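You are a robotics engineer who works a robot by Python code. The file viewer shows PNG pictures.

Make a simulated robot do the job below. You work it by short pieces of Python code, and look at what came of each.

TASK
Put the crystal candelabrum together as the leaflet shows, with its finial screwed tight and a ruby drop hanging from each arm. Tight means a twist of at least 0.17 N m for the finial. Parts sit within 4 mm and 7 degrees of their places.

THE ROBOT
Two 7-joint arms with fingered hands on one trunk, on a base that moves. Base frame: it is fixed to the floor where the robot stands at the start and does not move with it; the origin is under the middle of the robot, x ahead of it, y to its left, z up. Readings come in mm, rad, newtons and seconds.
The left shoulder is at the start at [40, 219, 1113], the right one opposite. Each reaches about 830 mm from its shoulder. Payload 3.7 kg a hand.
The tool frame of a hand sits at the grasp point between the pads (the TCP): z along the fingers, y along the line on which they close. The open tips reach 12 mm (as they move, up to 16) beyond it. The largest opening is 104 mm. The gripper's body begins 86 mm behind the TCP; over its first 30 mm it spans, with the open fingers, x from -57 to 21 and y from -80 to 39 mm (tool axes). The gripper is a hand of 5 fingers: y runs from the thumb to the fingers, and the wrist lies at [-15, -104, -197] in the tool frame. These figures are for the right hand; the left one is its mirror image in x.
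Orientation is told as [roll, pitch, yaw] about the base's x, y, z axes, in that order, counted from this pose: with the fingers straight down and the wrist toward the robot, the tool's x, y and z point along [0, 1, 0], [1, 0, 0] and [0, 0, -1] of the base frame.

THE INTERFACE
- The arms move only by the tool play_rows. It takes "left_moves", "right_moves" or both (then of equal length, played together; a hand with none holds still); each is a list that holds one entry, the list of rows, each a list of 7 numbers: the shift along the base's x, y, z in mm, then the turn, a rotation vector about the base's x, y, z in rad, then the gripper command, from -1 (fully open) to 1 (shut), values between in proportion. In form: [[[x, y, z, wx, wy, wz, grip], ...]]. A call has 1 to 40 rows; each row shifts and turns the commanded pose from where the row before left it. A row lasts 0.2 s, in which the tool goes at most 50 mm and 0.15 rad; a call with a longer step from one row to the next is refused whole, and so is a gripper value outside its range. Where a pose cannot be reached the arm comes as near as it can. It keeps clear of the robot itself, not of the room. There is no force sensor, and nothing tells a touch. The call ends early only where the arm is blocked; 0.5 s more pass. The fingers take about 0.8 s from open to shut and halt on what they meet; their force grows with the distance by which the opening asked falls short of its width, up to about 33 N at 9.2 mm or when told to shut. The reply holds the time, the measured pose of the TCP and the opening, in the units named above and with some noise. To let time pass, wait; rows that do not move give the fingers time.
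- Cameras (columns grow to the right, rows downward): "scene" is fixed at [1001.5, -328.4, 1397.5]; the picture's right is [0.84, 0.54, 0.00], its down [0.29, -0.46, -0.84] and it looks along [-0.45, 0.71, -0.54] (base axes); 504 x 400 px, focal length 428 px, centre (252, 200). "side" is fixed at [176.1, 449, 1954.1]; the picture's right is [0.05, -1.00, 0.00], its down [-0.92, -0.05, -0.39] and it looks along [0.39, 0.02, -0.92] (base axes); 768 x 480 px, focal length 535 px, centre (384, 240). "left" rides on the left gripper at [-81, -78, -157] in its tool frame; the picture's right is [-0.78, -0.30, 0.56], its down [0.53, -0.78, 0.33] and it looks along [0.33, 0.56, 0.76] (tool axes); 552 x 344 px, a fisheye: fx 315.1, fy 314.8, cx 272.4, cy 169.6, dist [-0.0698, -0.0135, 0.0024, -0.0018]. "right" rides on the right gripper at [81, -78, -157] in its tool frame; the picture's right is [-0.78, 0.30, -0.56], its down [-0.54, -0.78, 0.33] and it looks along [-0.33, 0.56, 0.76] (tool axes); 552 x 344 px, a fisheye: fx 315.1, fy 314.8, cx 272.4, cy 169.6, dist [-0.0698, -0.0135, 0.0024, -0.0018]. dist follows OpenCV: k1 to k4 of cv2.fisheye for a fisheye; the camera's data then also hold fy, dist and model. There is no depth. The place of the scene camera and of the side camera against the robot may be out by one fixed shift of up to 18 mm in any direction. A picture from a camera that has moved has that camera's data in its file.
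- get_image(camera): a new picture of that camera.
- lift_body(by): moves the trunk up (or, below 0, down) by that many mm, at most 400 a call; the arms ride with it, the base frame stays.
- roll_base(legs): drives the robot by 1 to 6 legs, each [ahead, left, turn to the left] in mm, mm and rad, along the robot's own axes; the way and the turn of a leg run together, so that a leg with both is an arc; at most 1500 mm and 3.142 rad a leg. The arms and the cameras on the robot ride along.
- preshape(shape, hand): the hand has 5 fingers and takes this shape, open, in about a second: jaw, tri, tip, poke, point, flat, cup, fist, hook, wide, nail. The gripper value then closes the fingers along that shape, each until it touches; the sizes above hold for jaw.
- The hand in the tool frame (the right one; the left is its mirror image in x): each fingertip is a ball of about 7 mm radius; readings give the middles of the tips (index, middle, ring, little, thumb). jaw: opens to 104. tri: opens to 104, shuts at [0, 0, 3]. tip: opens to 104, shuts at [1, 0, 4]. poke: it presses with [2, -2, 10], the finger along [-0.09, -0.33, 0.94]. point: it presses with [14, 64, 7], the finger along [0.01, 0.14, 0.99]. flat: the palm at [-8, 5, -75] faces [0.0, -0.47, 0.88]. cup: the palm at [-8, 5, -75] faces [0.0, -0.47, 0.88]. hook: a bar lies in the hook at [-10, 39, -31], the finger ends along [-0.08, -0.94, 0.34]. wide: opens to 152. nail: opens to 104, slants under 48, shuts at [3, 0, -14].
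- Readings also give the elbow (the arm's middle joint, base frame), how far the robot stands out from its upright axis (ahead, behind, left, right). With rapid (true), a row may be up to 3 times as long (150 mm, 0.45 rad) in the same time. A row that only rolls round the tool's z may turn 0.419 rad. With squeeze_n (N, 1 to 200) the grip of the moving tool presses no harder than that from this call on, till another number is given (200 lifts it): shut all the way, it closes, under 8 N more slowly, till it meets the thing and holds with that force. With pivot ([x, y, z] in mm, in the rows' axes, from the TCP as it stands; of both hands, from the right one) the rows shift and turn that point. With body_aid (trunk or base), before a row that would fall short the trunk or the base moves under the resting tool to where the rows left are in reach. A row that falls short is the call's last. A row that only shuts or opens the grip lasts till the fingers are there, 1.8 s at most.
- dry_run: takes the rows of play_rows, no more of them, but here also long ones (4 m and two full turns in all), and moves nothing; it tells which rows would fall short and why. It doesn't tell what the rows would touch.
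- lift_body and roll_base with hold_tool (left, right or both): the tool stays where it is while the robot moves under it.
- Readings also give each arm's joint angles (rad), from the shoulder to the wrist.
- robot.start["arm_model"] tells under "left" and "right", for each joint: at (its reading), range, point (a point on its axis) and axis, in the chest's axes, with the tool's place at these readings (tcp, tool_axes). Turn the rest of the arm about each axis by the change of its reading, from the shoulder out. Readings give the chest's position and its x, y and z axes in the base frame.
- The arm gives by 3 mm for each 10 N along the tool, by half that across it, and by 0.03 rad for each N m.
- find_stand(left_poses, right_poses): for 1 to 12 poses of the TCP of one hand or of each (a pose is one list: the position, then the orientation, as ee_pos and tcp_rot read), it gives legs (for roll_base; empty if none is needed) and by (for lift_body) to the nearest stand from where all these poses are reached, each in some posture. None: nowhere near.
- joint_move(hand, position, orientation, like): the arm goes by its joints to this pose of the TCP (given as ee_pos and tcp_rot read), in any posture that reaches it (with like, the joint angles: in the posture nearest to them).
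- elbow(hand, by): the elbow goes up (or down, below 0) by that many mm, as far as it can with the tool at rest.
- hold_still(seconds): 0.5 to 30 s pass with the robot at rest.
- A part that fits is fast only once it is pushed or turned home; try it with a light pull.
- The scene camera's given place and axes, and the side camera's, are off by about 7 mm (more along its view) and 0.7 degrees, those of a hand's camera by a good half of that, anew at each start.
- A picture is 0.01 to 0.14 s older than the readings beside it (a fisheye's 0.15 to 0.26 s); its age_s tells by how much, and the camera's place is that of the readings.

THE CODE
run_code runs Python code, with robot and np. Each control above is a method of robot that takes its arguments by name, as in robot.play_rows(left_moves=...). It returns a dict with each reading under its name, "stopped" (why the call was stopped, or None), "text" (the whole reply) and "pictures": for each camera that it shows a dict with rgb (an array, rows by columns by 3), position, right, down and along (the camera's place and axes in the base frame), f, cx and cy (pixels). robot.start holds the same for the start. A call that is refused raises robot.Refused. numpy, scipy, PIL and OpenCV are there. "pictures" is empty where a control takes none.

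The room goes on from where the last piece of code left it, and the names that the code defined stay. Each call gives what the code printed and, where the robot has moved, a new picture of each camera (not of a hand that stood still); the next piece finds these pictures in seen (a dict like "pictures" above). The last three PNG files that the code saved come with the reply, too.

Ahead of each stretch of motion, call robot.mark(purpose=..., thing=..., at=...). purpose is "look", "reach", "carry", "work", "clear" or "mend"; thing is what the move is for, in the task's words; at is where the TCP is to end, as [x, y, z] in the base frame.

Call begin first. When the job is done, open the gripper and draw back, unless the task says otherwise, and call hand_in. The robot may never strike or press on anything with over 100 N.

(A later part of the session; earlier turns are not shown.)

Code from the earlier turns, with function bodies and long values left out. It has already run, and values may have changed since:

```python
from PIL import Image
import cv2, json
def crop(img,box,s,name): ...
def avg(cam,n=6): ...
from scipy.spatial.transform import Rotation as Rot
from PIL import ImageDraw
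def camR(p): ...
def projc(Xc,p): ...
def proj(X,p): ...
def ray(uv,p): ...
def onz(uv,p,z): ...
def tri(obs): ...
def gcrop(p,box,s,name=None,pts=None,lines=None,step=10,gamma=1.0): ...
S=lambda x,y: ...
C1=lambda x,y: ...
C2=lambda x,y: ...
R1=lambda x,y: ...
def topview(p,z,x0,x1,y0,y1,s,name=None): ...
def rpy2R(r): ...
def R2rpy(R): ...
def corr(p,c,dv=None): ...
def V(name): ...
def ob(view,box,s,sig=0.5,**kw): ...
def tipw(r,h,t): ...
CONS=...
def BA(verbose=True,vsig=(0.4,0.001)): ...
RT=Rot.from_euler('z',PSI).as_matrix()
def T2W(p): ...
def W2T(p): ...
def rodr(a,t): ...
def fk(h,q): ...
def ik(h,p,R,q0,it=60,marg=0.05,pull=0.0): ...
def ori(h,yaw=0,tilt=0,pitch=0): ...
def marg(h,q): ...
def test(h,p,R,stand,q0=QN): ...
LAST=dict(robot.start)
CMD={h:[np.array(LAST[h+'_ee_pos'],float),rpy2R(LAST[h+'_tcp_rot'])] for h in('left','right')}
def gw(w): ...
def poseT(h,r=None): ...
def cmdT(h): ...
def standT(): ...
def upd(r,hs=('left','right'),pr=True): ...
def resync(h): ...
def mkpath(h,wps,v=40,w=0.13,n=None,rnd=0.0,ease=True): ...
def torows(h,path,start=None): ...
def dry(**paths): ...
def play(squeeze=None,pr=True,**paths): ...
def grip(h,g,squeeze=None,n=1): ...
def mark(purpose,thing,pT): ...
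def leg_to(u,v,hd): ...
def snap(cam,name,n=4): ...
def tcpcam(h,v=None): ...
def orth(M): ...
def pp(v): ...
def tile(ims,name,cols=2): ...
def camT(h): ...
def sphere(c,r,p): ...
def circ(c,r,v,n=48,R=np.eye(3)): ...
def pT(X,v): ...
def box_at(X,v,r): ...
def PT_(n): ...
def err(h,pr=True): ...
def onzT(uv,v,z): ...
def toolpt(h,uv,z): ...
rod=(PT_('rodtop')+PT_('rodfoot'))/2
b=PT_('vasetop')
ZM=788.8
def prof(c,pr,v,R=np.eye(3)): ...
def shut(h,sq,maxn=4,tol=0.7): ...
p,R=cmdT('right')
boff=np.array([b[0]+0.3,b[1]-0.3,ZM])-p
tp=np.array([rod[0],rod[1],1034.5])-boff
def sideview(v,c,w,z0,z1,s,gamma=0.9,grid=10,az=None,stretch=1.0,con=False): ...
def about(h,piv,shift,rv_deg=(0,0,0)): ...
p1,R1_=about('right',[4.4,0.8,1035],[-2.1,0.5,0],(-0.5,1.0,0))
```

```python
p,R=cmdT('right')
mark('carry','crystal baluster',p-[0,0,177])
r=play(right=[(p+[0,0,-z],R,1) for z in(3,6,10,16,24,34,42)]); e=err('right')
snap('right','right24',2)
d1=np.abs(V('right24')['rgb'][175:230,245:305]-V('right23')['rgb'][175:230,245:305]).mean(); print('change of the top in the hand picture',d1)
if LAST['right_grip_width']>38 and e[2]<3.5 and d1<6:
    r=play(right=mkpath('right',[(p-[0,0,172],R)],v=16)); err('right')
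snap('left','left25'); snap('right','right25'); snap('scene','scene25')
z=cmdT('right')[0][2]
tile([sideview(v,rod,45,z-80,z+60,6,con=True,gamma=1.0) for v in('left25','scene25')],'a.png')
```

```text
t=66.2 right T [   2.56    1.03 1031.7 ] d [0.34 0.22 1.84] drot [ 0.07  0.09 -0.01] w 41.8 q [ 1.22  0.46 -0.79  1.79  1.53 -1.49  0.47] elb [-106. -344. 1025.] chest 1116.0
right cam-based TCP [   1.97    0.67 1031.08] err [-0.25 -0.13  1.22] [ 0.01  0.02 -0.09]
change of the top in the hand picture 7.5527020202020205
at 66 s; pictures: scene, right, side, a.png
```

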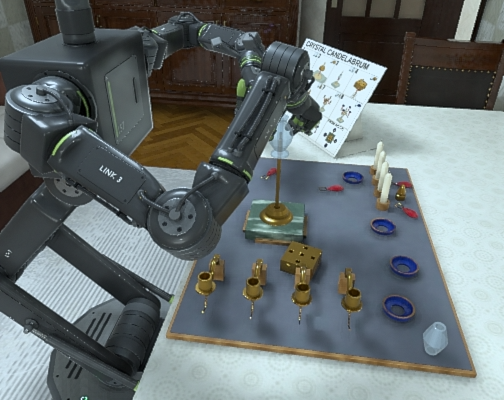

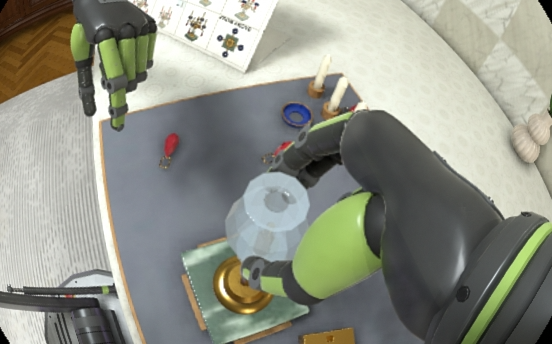

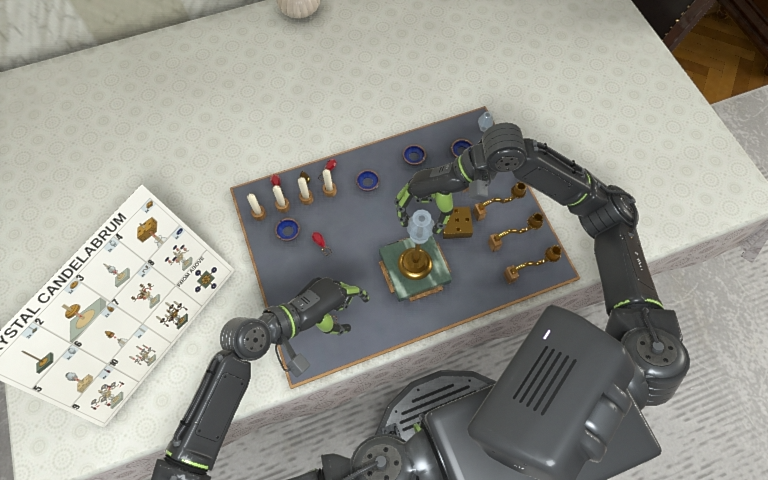

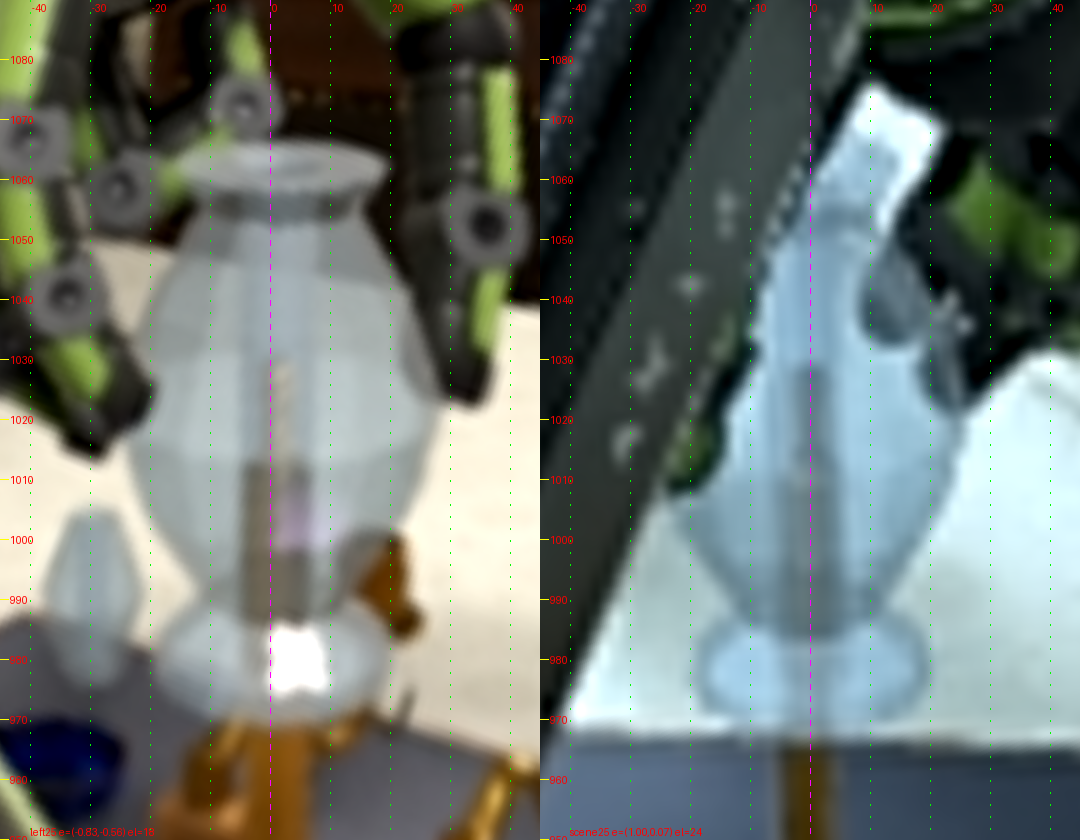

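```python
r=play(right=mkpath('right',[(p-[0,0,170],R),(p-[0,0,177],R)],v=16)); err('right')
snap('left','left26'); snap('right','right26'); snap('scene','scene26')
z=cmdT('right')[0][2]
tile([sideview(v,rod,45,z-90,z+60,6,con=True,gamma=1.0) for v in('left26','scene26')],'a.png')
```

```text
t=68.7 right T [  1.03   0.08 896.3 ] d [-1.2  -0.72  1.44] drot [ 0.07  0.09 -0.01] w 41.5 q [ 0.94  0.52 -0.88  1.83  1.36 -1.29  0.32] elb [-148. -361.  949.] chest 1116.0
right cam-based TCP [  0.35   0.38 896.81] err [-1.88 -0.42  1.95] [ 0.07 -0.06 -0.08]
at 69 s; pictures: scene, right, side, a.png
```

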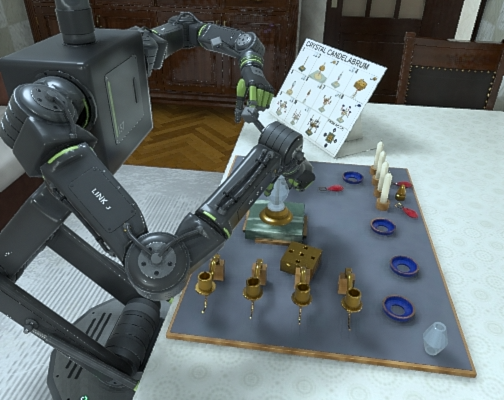

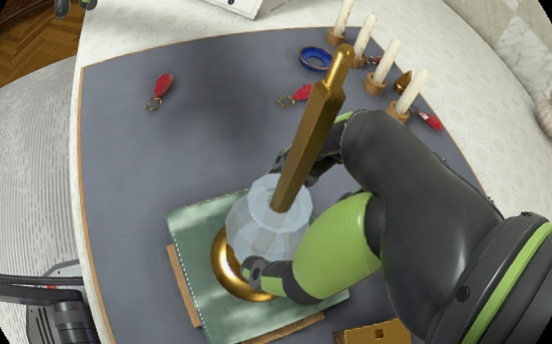

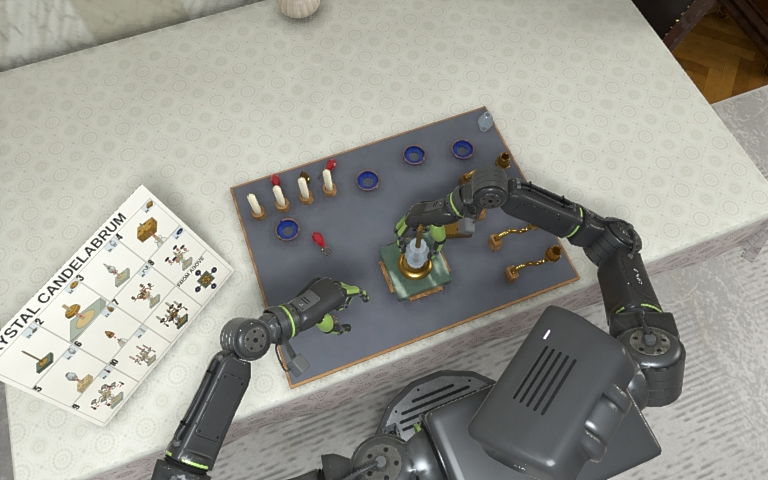

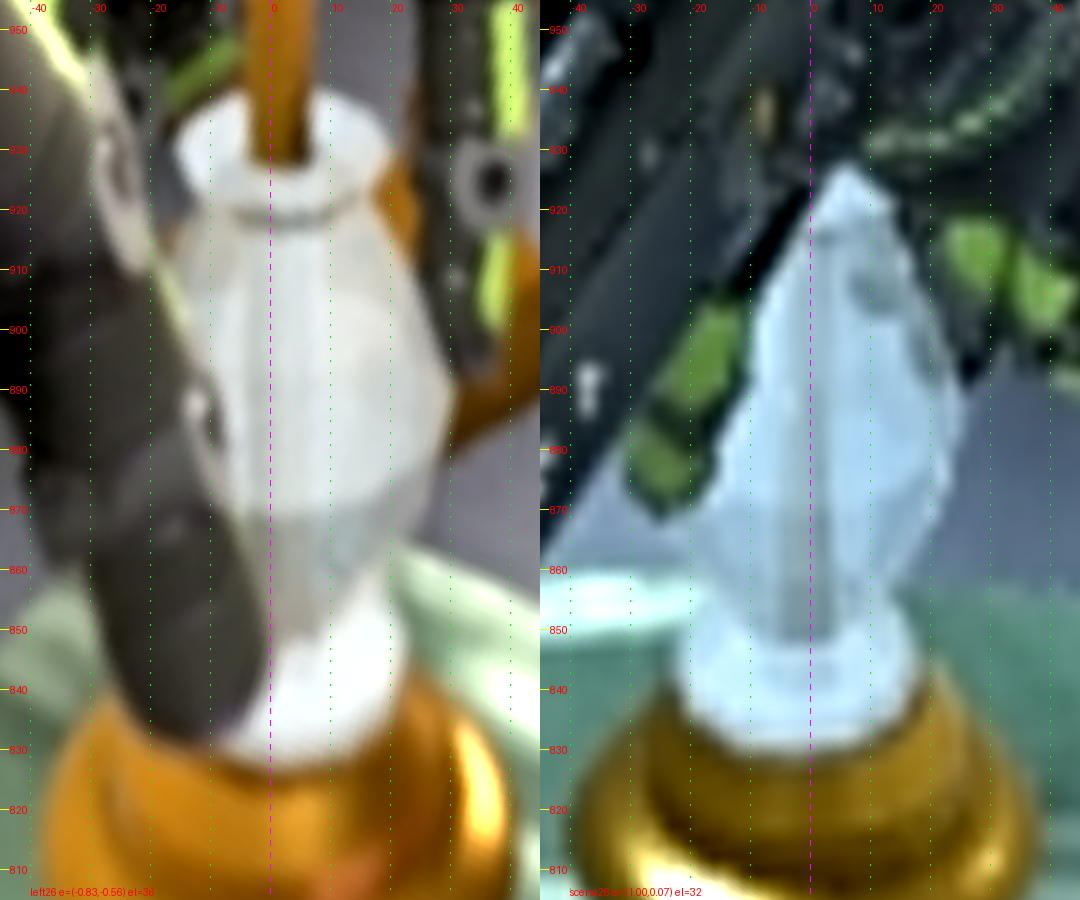

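```python
def toolgrid(h,v,pose,box,s,x=0):
    p,R=pose; L=[]
    for y in(-40,-20,0,20,40): L.append(pT([p+R@[x,y,z] for z in np.linspace(0,-100,6)],v))
    for z in(0,-20,-40,-60,-80,-100): L.append(pT([p+R@[x,y,z] for y in np.linspace(-40,40,5)],v))
    return gcrop(V(v),box,s,lines=L,gamma=0.6)
ims=[toolgrid('left','scene13',tcpcam('left','left13'),(290,115,345,170),13),
     toolgrid('left','right16',tcpcam('left','left16'),(225,0,335,70),6.5),
     toolgrid('right','left26',tcpcam('right','right26'),(190,20,330,190),5),
     gcrop(V('left25'),(140,0,300,110),5,gamma=0.6)]
tile(ims,'a.png')
gcrop(V('left18'),(280,10,552,220),5.5,'b.png',gamma=0.8,step=20)
```

```text
at 69 s; pictures: a.png, b.png
```

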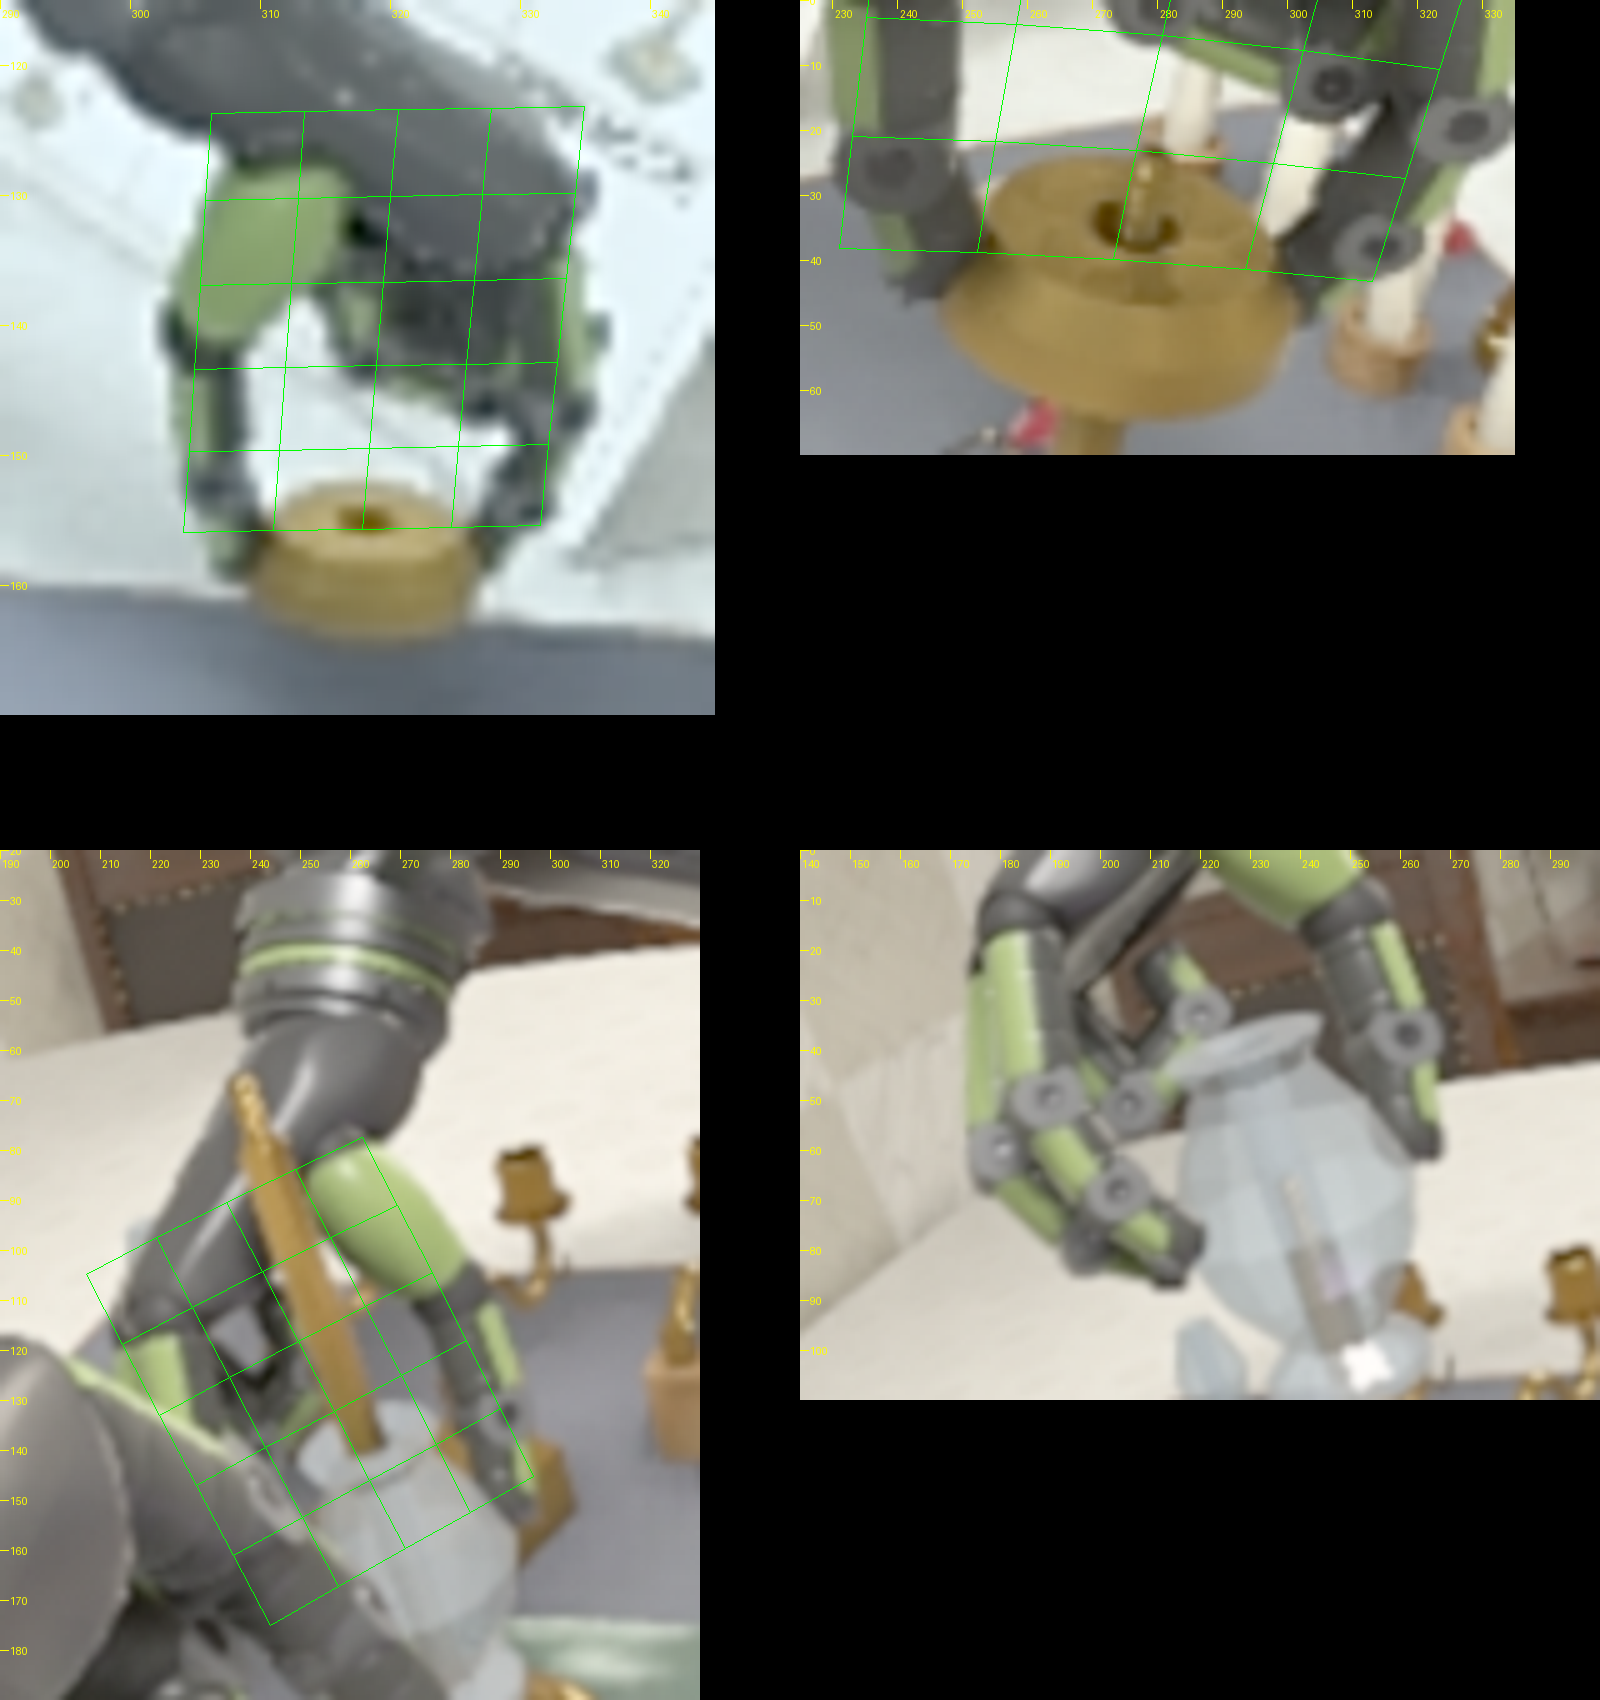

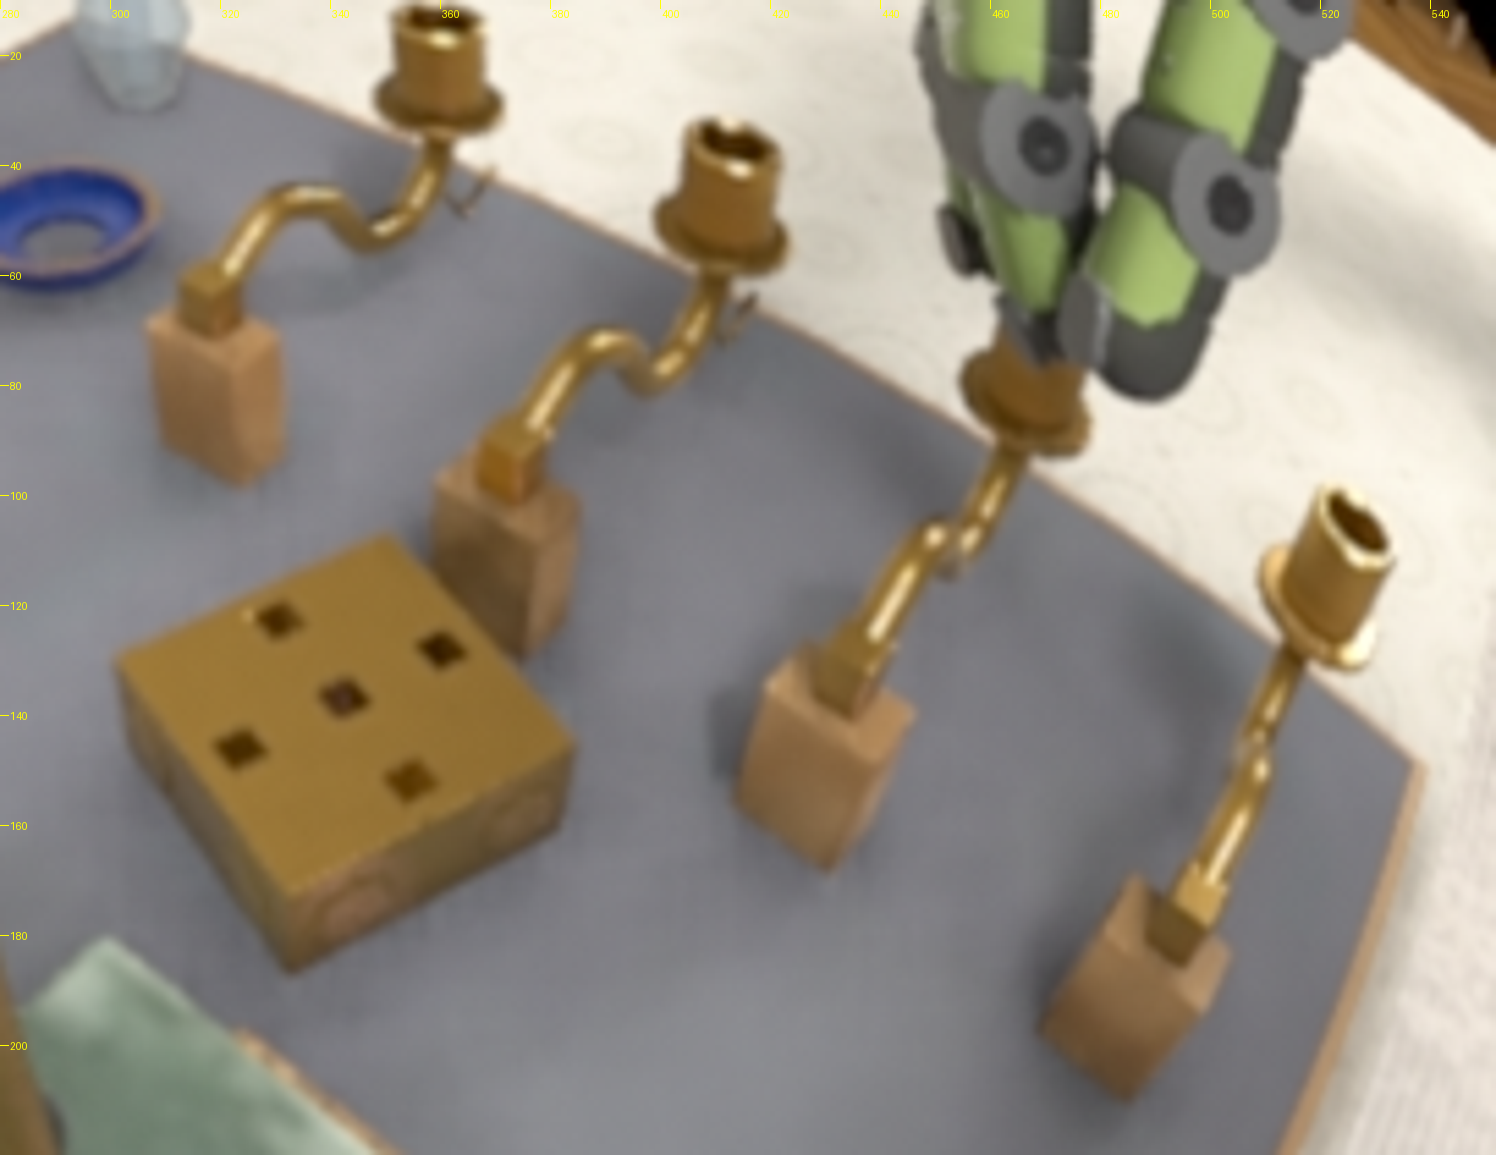

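```python
ob('left18',(280,10),5.5,hubc=(343,698),hubF=(279,620),hubR=(441,650),hubL=(240,749),hubN=(410,781),cup1=(1355,527),cup3=(733,145),mBR=(107,936),matFR=(1422,763),
  hBL=(115,660),hBR=(385,532),hFR=(577,742),hFL=(290,895),head1=(1190,892),head2=(852,645),head3=(513,441),head4=(213,277))
ob('left14',(270,0),4.5,hBL=(446,677),hBR=(601,540),hFR=(740,688),hFL=(572,838),head1=(1137,747),head3=(665,478),head4=(448,382))
ob('right0',(0,0),6,hFL=(668,100),hFR=(842,189),hBR=(950,64),head1=(918,500),head2=(978,252),head3=(1027,62))
ob('side0',(370,140),7,hBL=(494,474),hBR=(696,465),hFR=(721,651),hFL=(513,658),head1=(1007,912),head2=(891,683),head3=(782,460),head4=(675,256))
CONS+= [('samez',['head1','head2','head3','head4']),('samez',['hubc','hBL','hBR','hFR','hFL'])]
sg=BA(vsig=(1.0,0.002))
for n in ['rodtop','rodfoot','hubc','hubF','hubN','hubL','hubR','hBL','hBR','hFR','hFL','head1','head2','head3','head4','cup1','cup2','cup3','cup4','matFL']: print(n,PT_(n),sg[n])
u1=PT_('cup1')[0]
tile([sideview(v,[u1,-245],85,785,885,8,az=0,con=True) for v in('right0','right1')],'a.png',1)
```

```text
rms 0.5716254869488976
scene [15.87  4.89  5.68] [ 0.12  0.17 -0.58] +- [2.26 2.02 2.52] [0.11 0.13 0.1 ]
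side [ -5.52 -13.33   0.01] [ 0.09 -0.13 -0.75] +- [3.7  3.56 2.35] [0.17 0.17 0.11]
left [-3.8  -1.85  0.36] [ 0.01 -0.03  0.12] +- [0.85 0.84 1.16] [0.12 0.12 0.11]
right [ 0.06  1.57 -0.53] [-0.23 -0.07 -0.  ] +- [0.84 0.9  1.05] [0.12 0.11 0.1 ]
  big scene0 mBR [-0.84  1.49]
  big left14 mBR [-0.34  1.68]
  big left18 head4 [-0.27  1.25]
  big side0 head2 [ 0.26 -1.3 ]
  known left0 [0.54 0.03]
  known left0 [0.38 0.33]
  known left0 [-1.01 -0.32]
  known right0 [-0.22 -0.07]
  known right0 [-0.25  0.12]
  known right0 [ 0.64 -0.31]
rodtop [   2.21    1.01 1027.04] [1.02 0.92 1.19]
rodfoot [  2.33   0.94 825.28] [1.02 0.9  1.55]
hubc [  67.48 -132.43  818.59] [1.28 0.85 1.38]
hubF [  90.63 -139.57  818.67] [1.34 0.88 1.39]
hubN [  44.62 -125.25  818.65] [1.22 0.83 1.39]
hubL [  74.65 -109.45  818.62] [1.25 0.83 1.39]
hubR [  60.3  -155.43  818.63] [1.28 0.85 1.39]
hBL [ 109.32 -110.04  818.55] [1.44 0.95 1.43]
hBR [  89.82 -174.19  818.6 ] [1.43 0.91 1.43]
hFR [  24.57 -154.19  818.59] [1.25 0.85 1.43]
hFL [ 44.59 -90.12 818.59] [1.23 0.86 1.43]
head1 [ -97.57 -193.75  844.09] [1.04 0.78 1.44]
head2 [ -12.57 -194.01  844.07] [1.3  0.91 1.45]
head3 [  70.55 -193.21  844.09] [1.45 0.9  1.45]
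head4 [ 154.48 -192.72  844.18] [1.75 1.04 1.47]
cup1 [ -98.27 -287.82  876.91] [1.1  0.83 1.26]
cup2 [ -13.14 -287.48  876.88] [1.32 0.92 1.27]
cup3 [  71.98 -287.8   876.82] [1.43 0.94 1.27]
cup4 [ 156.82 -287.38  876.93] [1.64 1.1  1.28]
matFL [-156.71  348.9   787.28] [1.13 1.37 1.45]
at 69 s; pictures: a.png
```

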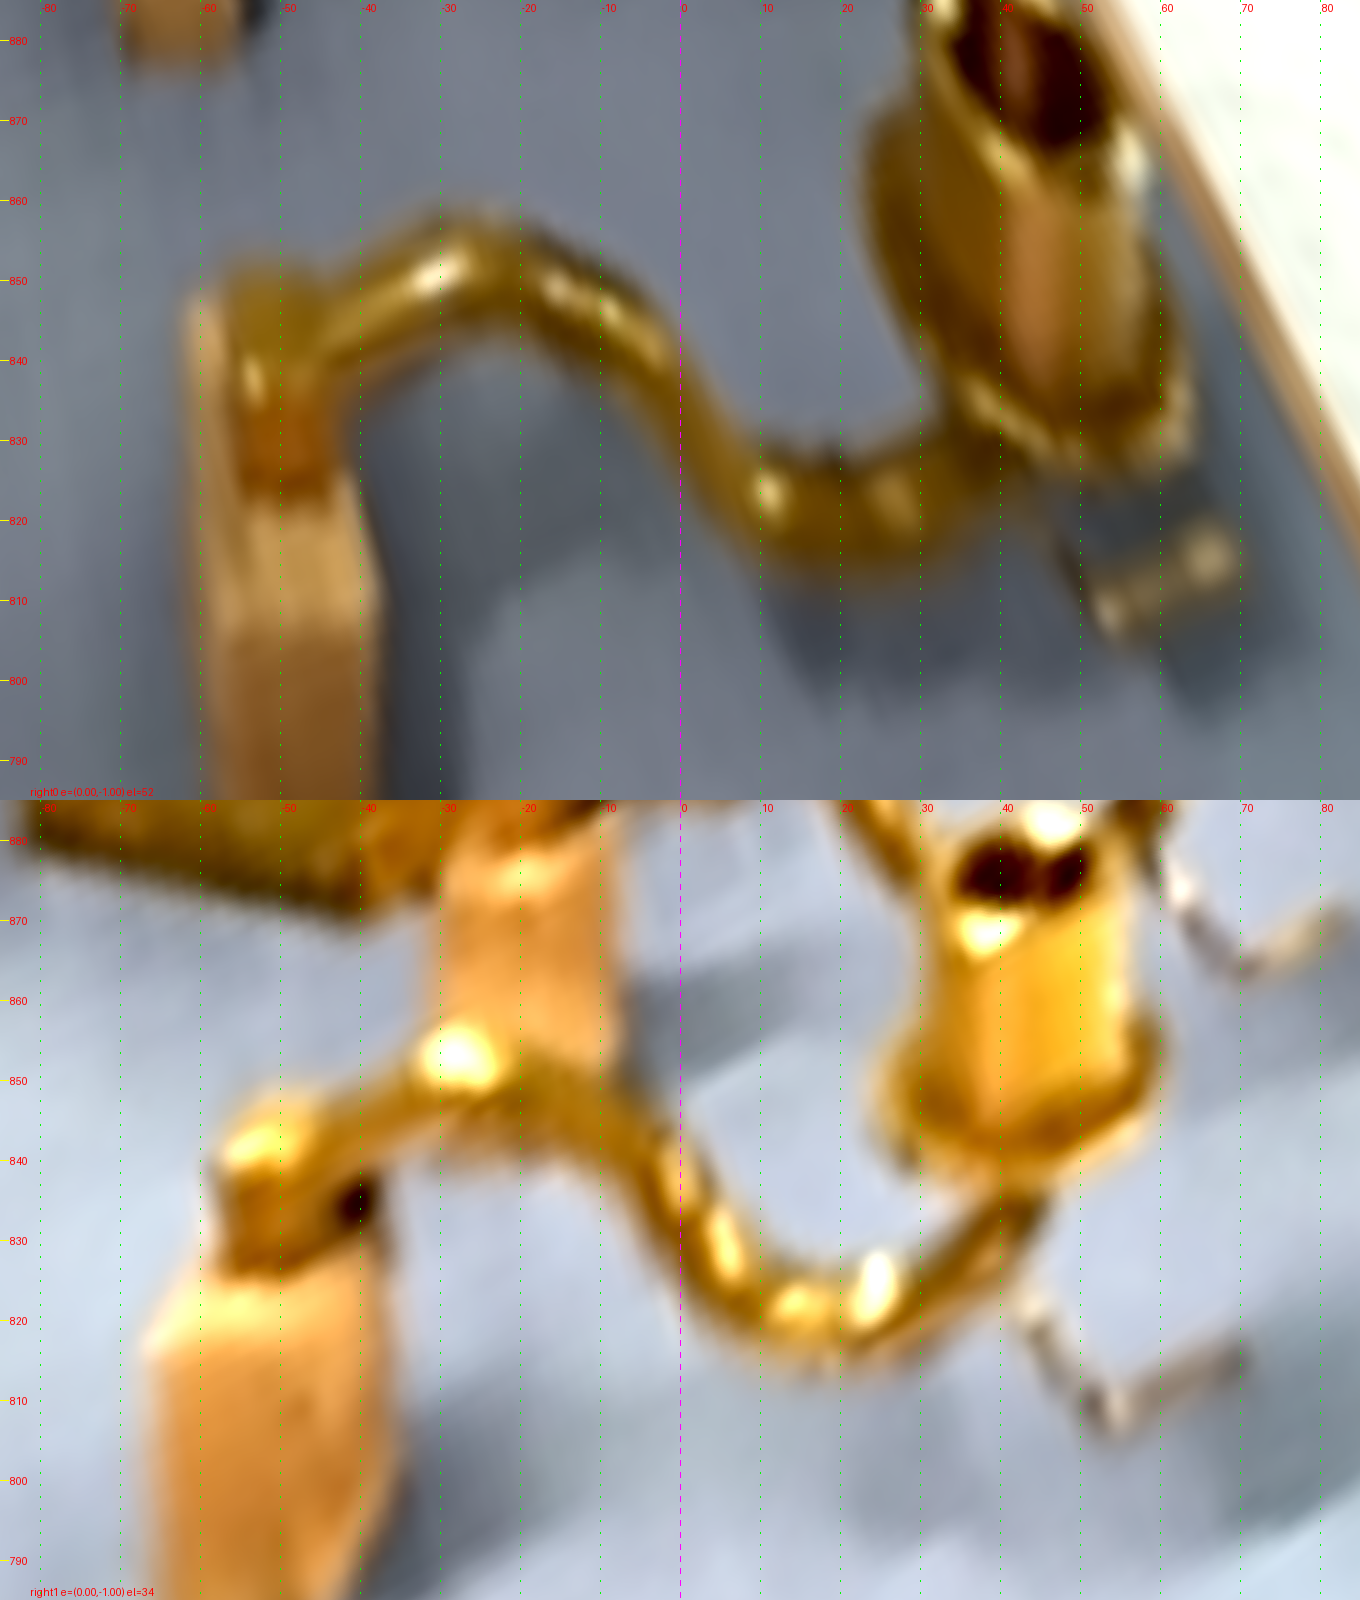

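```python
p,R=cmdT('right')
play(right=[(p-[0,0,2.5],R,1)]); 
hc=np.mean([PT_(n) for n in['hubc','hubF','hubN','hubL','hubR']],0)
a1=PT_('hubF')-PT_('hubN'); a2=PT_('hubL')-PT_('hubR'); a3=PT_('hBL')+PT_('hBR')-PT_('hFL')-PT_('hFR'); a4=PT_('hBL')-PT_('hBR')+PT_('hFL')-PT_('hFR')
print(hc,[np.degrees(np.arctan2(a[1],a[0])) for a in(a1,a2,a3,a4)])
HY=72.9; Rh=ori('right',HY,0,0.5); th=np.array([hc[0],hc[1],815.0])+Rh@[7,1.5,0]
mark('clear','crystal baluster',p+[42,-35,25])
p,R=cmdT('right')
r=play(right=[(p,R,gw(66))],squeeze=20,pr=False)
mark('reach','brass hub',th+[0,0,45])
pa=mkpath('right',[(p+[38,-32,18],R,gw(72)),(th+[4,15,85],ori('right',66,8,0),gw(78)),(th+[0,0,45],Rh,gw(78))],v=26,rnd=0.8)
print(len(pa),dry(right=pa))
r=play(right=pa); err('right')
snap('left','left27'); snap('right','right27'); snap('scene','scene27')
def sq(c,a,yaw,v,b=None):
    Rz=Rot.from_euler('z',yaw,degrees=True).as_matrix(); b=b or a
    C=np.array([[a,b,0],[-a,b,0],[-a,-b,0],[a,-b,0],[a,b,0]]); C=np.concatenate([np.linspace(C[i],C[i+1],6) for i in range(4)])
    return pT(np.array(c)+C@Rz.T,v)
h3=PT_('head3')
tile([gcrop(V('right27'),(170,130,370,344),4,lines=[sq(hc,34,HY,'right27'),sq(hc,4.3,HY,'right27'),sq([h3[0],h3[1],831],13,0,'right27',10)],gamma=0.8),gcrop(V('left27'),(200,60,400,274),4,gamma=0.8)],'a.png')
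```

```text
t=69.2 right T [  0.33   0.73 894.9 ] d [-1.89 -0.08  2.54] drot [ 0.15  0.01 -0.01] w 41.5 q [ 0.93  0.52 -0.88  1.82  1.36 -1.29  0.31] elb [-150. -362.  951.] chest 1116.0
[  67.54 -132.43  818.63] [np.float64(-17.29637855647447), np.float64(72.6676271985797), np.float64(-17.07319605188093), np.float64(72.87123820967228)]
10 every row is in reach
right fingertips at the last pose, as now bent (base frame): [[713.0, 354.0, 857.0], [730.0, 357.0, 857.0], [753.0, 310.0, 917.0], [764.0, 311.0, 923.0], [733.0, 275.0, 857.0]]
t=73.4 right T [  59.45 -128.4   859.4 ] d [-1.84  0.53 -0.61] drot [ 0.11  0.51 -0.04] w 78.5 q [ 0.93  0.71 -0.84  1.7   1.44 -1.3  -0.52] elb [-180. -415.  973.] chest 1118.7
right cam-based TCP [  59.45 -129.09  859.9 ] err [-1.84 -0.16 -0.11] [ 0.02  0.4  -0.12]
at 73 s; pictures: scene, right, side, a.png
```

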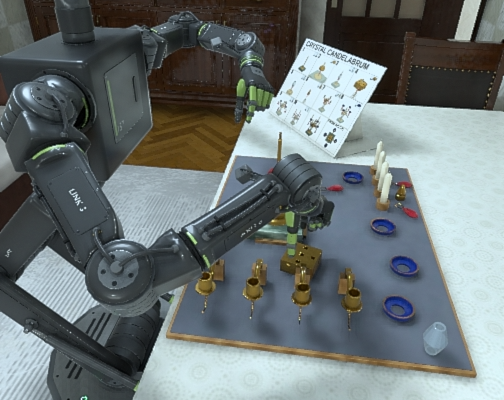

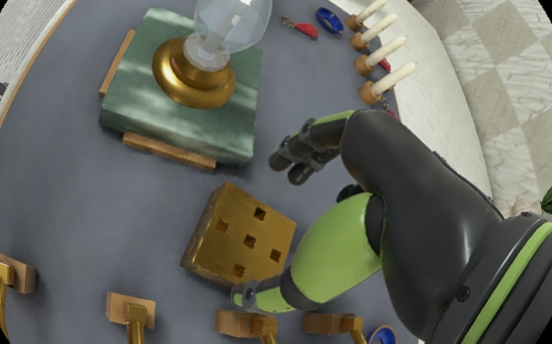

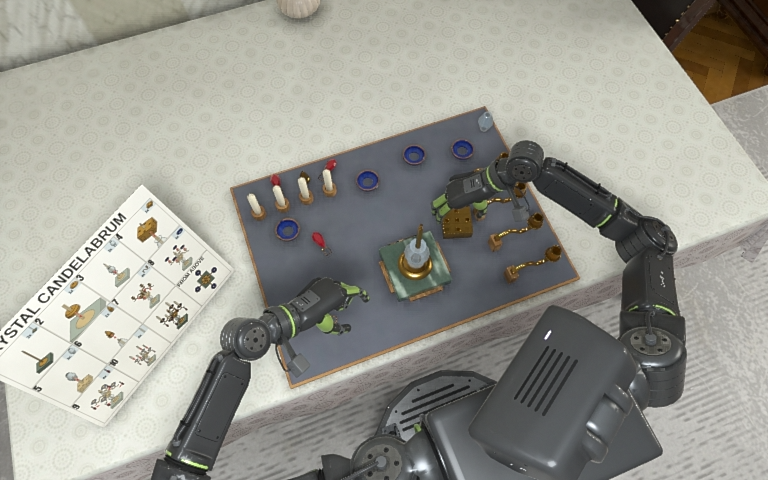

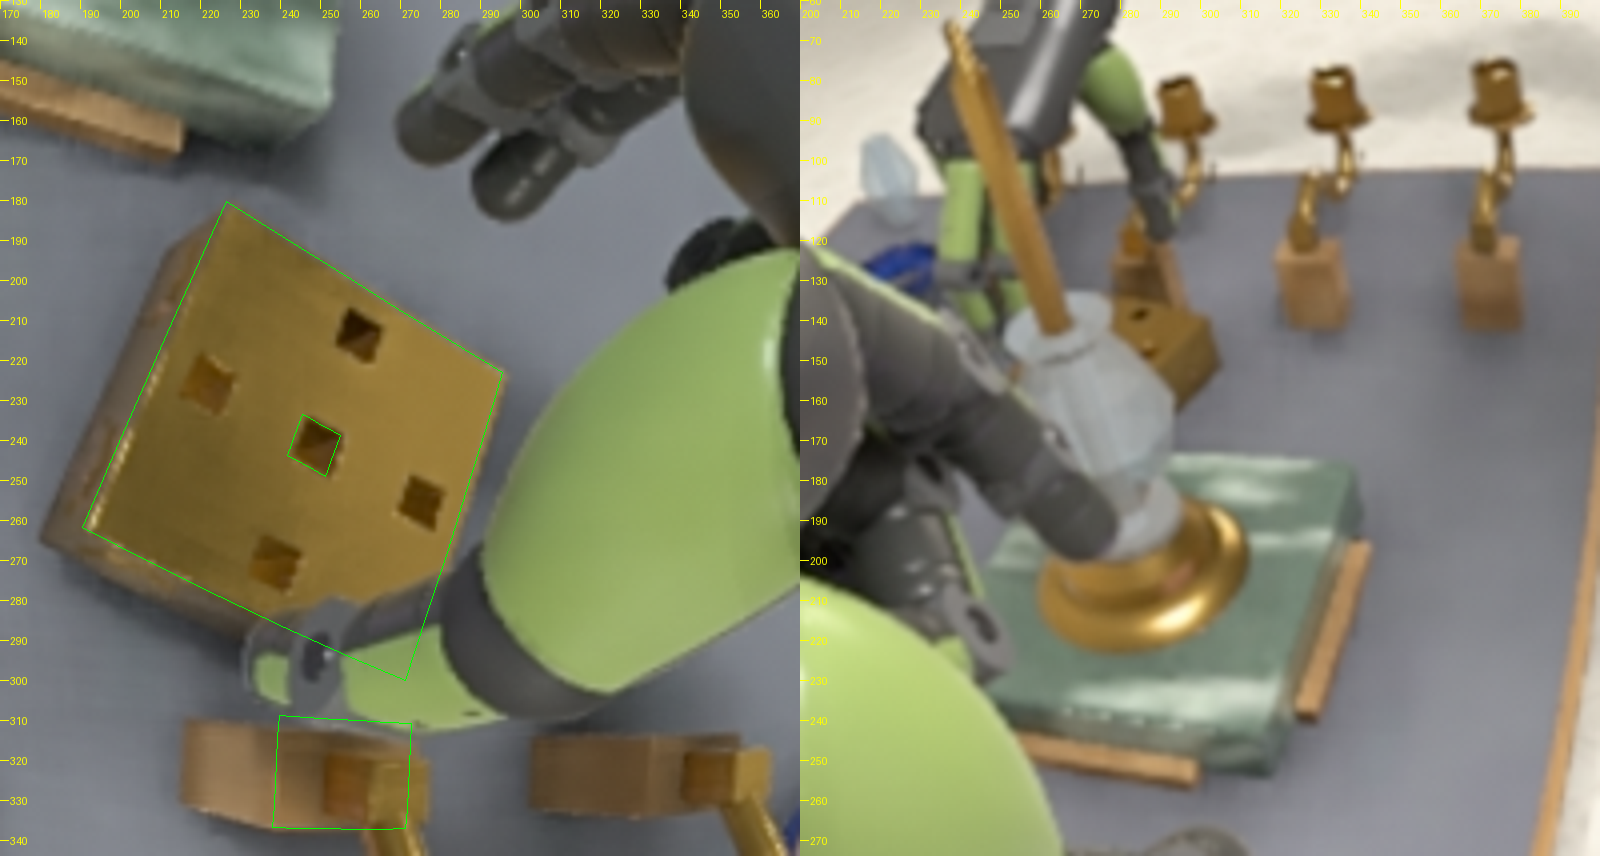

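```python
th2=th+[3.0,-1.0,0.3]
mark('reach','brass hub',th2)
r=play(right=mkpath('right',[(th2+[0,0,20],Rh),(th2,Rh)],v=14,rnd=0.5),squeeze=30); err('right')
shut('right',30)
snap('right','right28'); snap('left','left28')
mark('carry','brass hub',(0,0,1060))
p,R=cmdT('right')
r=play(right=mkpath('right',[(p+[0,3,30],R)],v=10),squeeze=30); print(LAST['right_fingertips'])
snap('right','right29'); snap('left','left29'); snap('scene','scene29')
LL=[sq(hc,34,HY,'right28'),sq(hc,4.5,HY,'right28'),sq(hc-[0,0,30],34,HY,'right28')]
tile([gcrop(V('right28'),(170,150,350,320),4.4,lines=LL,gamma=0.8),gcrop(V('right29'),(170,150,350,320),4.4,lines=LL,gamma=0.8)],'a.png')
```

```text
t=75.0 right T [  62.66 -130.75  816.9 ] d [-1.63 -0.82  1.59] drot [ 0.11  0.51 -0.04] w 78.5 q [ 0.85  0.7  -0.86  1.64  1.41 -1.23 -0.59] elb [-182. -410.  954.] chest 1118.7
right cam-based TCP [  62.31 -130.64  816.03] err [-1.97 -0.71  0.71] [ 0.02  0.38 -0.07]
widths [59.7, 54.1, 54.4] [[8.8, 38.6, 4.7], [-8.3, 37.4, 4.3], [-25.0, -5.9, -64.2], [-35.7, -6.3, -69.2], [0.2, -39.9, 2.3]]
t=77.1 right T [  62.73 -131.55  815.9 ] d [-1.56 -1.62  0.59] drot [-0.03  0.43 -0.27] w 54.4 q [ 0.85  0.7  -0.86  1.64  1.41 -1.23 -0.59] elb [-182. -410.  954.] chest 1118.7
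t=78.6 right T [  62.8  -125.87  845.5 ] d [-1.48  1.07  0.19] drot [-0.01  0.12 -0.1 ] w 53.9 q [ 0.9   0.7  -0.85  1.68  1.42 -1.28 -0.54] elb [-179. -410.  963.] chest 1118.7
[[8.8, 38.6, 4.7], [-8.1, 38.3, 4.6], [-25.1, -3.5, -64.7], [-37.4, -6.2, -71.3], [-0.1, -38.2, 3.1]]
at 79 s; pictures: scene, right, side, a.png
```

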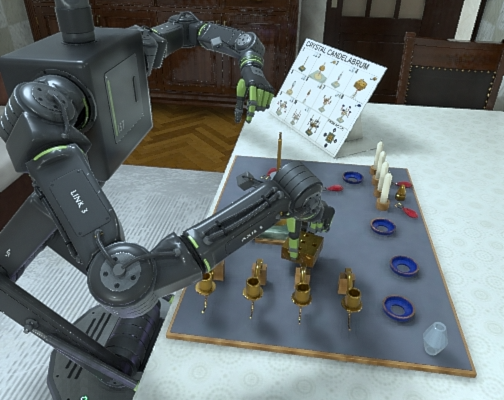

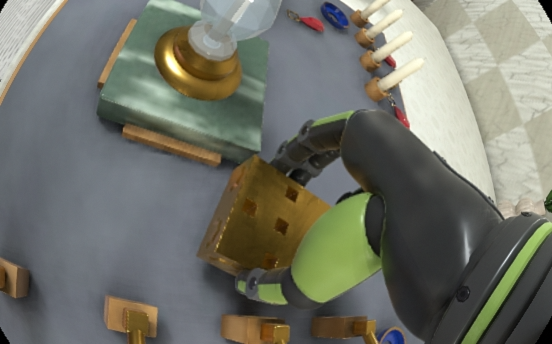

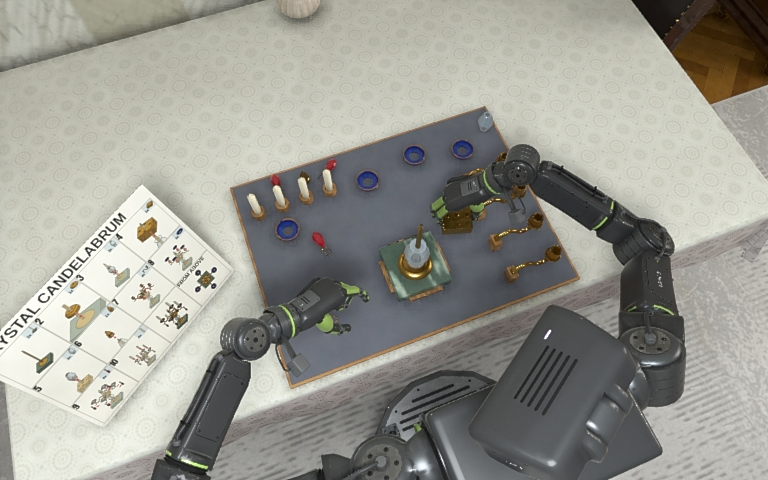

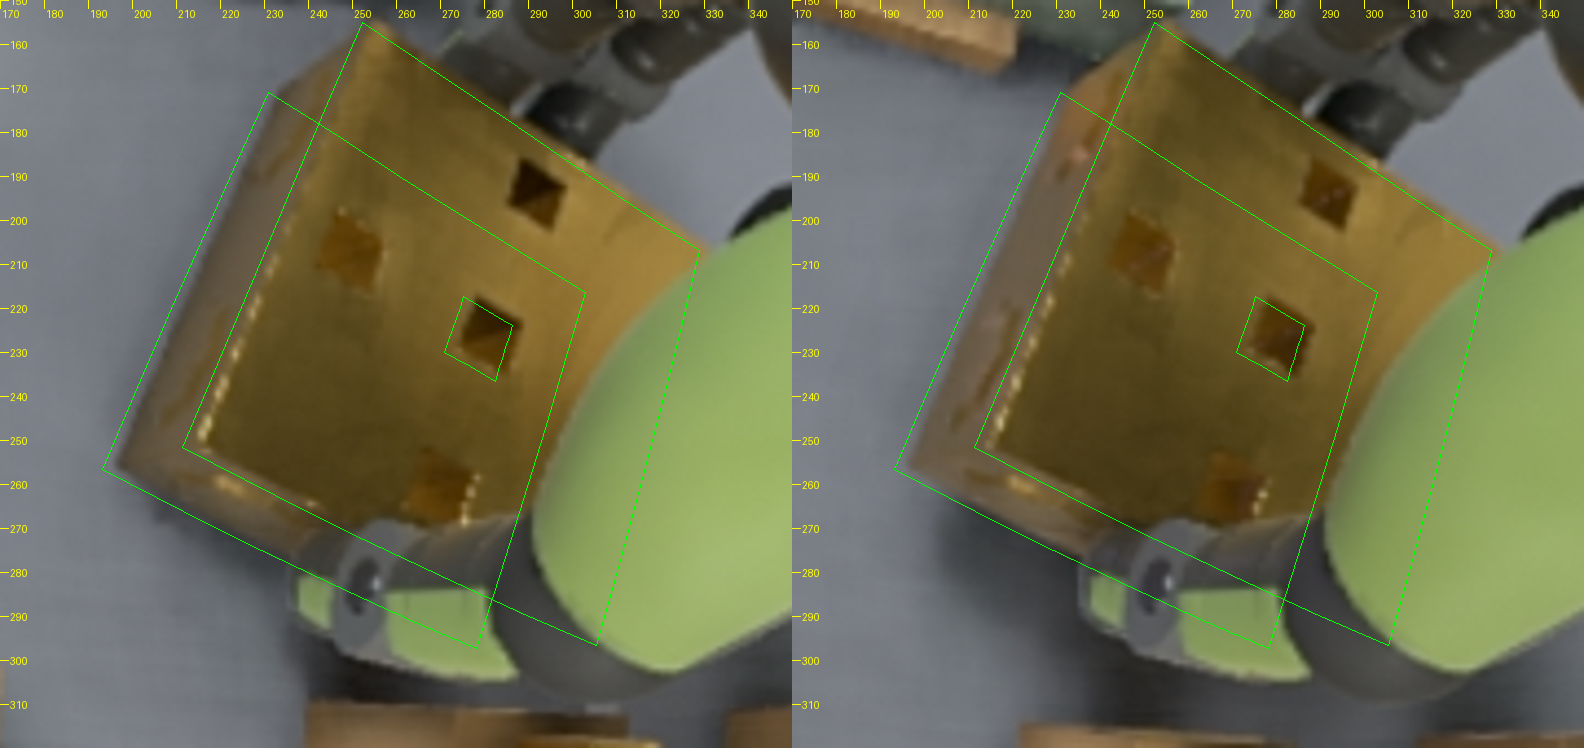

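```python
hl=toolpt('right',(281.6,226.8),-2.8); print(hl,[toolpt('right',uv,-2.8) for uv in((291.8,194.3),(249.8,207.0),(270,261.4),(253.6,155.5),(212.7,252.3))])
rod=(PT_('rodtop')+PT_('rodfoot'))/2
Rp=ori('right',HY+17.3,0,0.5); BIASR=np.array([-1.3,0,0.6])
tp=np.array([rod[0],rod[1],1064.5])-Rp@hl-BIASR
mark('carry','brass hub',tp)
p,R=cmdT('right')
pa=mkpath('right',[(p+[0,8,150],R),(tp+[25,-65,14],Rp),(tp+[0,0,8],Rp),(tp,Rp)],v=30,rnd=1.0)
print(len(pa),dry(right=pa))
r=play(right=pa); err('right')
snap('left','left30'); snap('right','right30'); snap('scene','scene30'); snap('side','side30')
tile([sideview(v,rod,55,985,1090,7,con=True,gamma=1.0) for v in('left30','scene30')]+[gcrop(V('right30'),(170,150,350,320),4.3,lines=LL,gamma=0.8)],'a.png')
```

```text
[-6.5   0.73 -2.8 ] [array([-6.21, 25.05, -2.8 ]), array([17.96,  1.07, -2.8 ]), array([ -6.5, -23.1,  -2.8]), array([28.46, 33.41, -2.8 ]), array([ 28.27, -34.28,  -2.8 ])]
14 every row is in reach
right fingertips at the last pose, as now bent (base frame): [[591.0, 437.0, 1058.0], [607.0, 444.0, 1057.0], [640.0, 413.0, 1126.0], [652.0, 416.0, 1132.0], [631.0, 372.0, 1058.0]]
t=82.6 right T [  -4.95   -0.48 1061.5 ] d [-2.02 -0.73  0.41] drot [-0.1  -0.    0.02] w 53.4 q [ 1.38  0.36 -0.83  1.7   1.66 -1.62 -0.26] elb [ -85. -314. 1069.] chest 1118.2
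right cam-based TCP [  -4.68    0.39 1061.44] err [-1.75  0.14  0.34] [-0.01  0.02 -0.17]
at 83 s; pictures: scene, right, side, a.png
```

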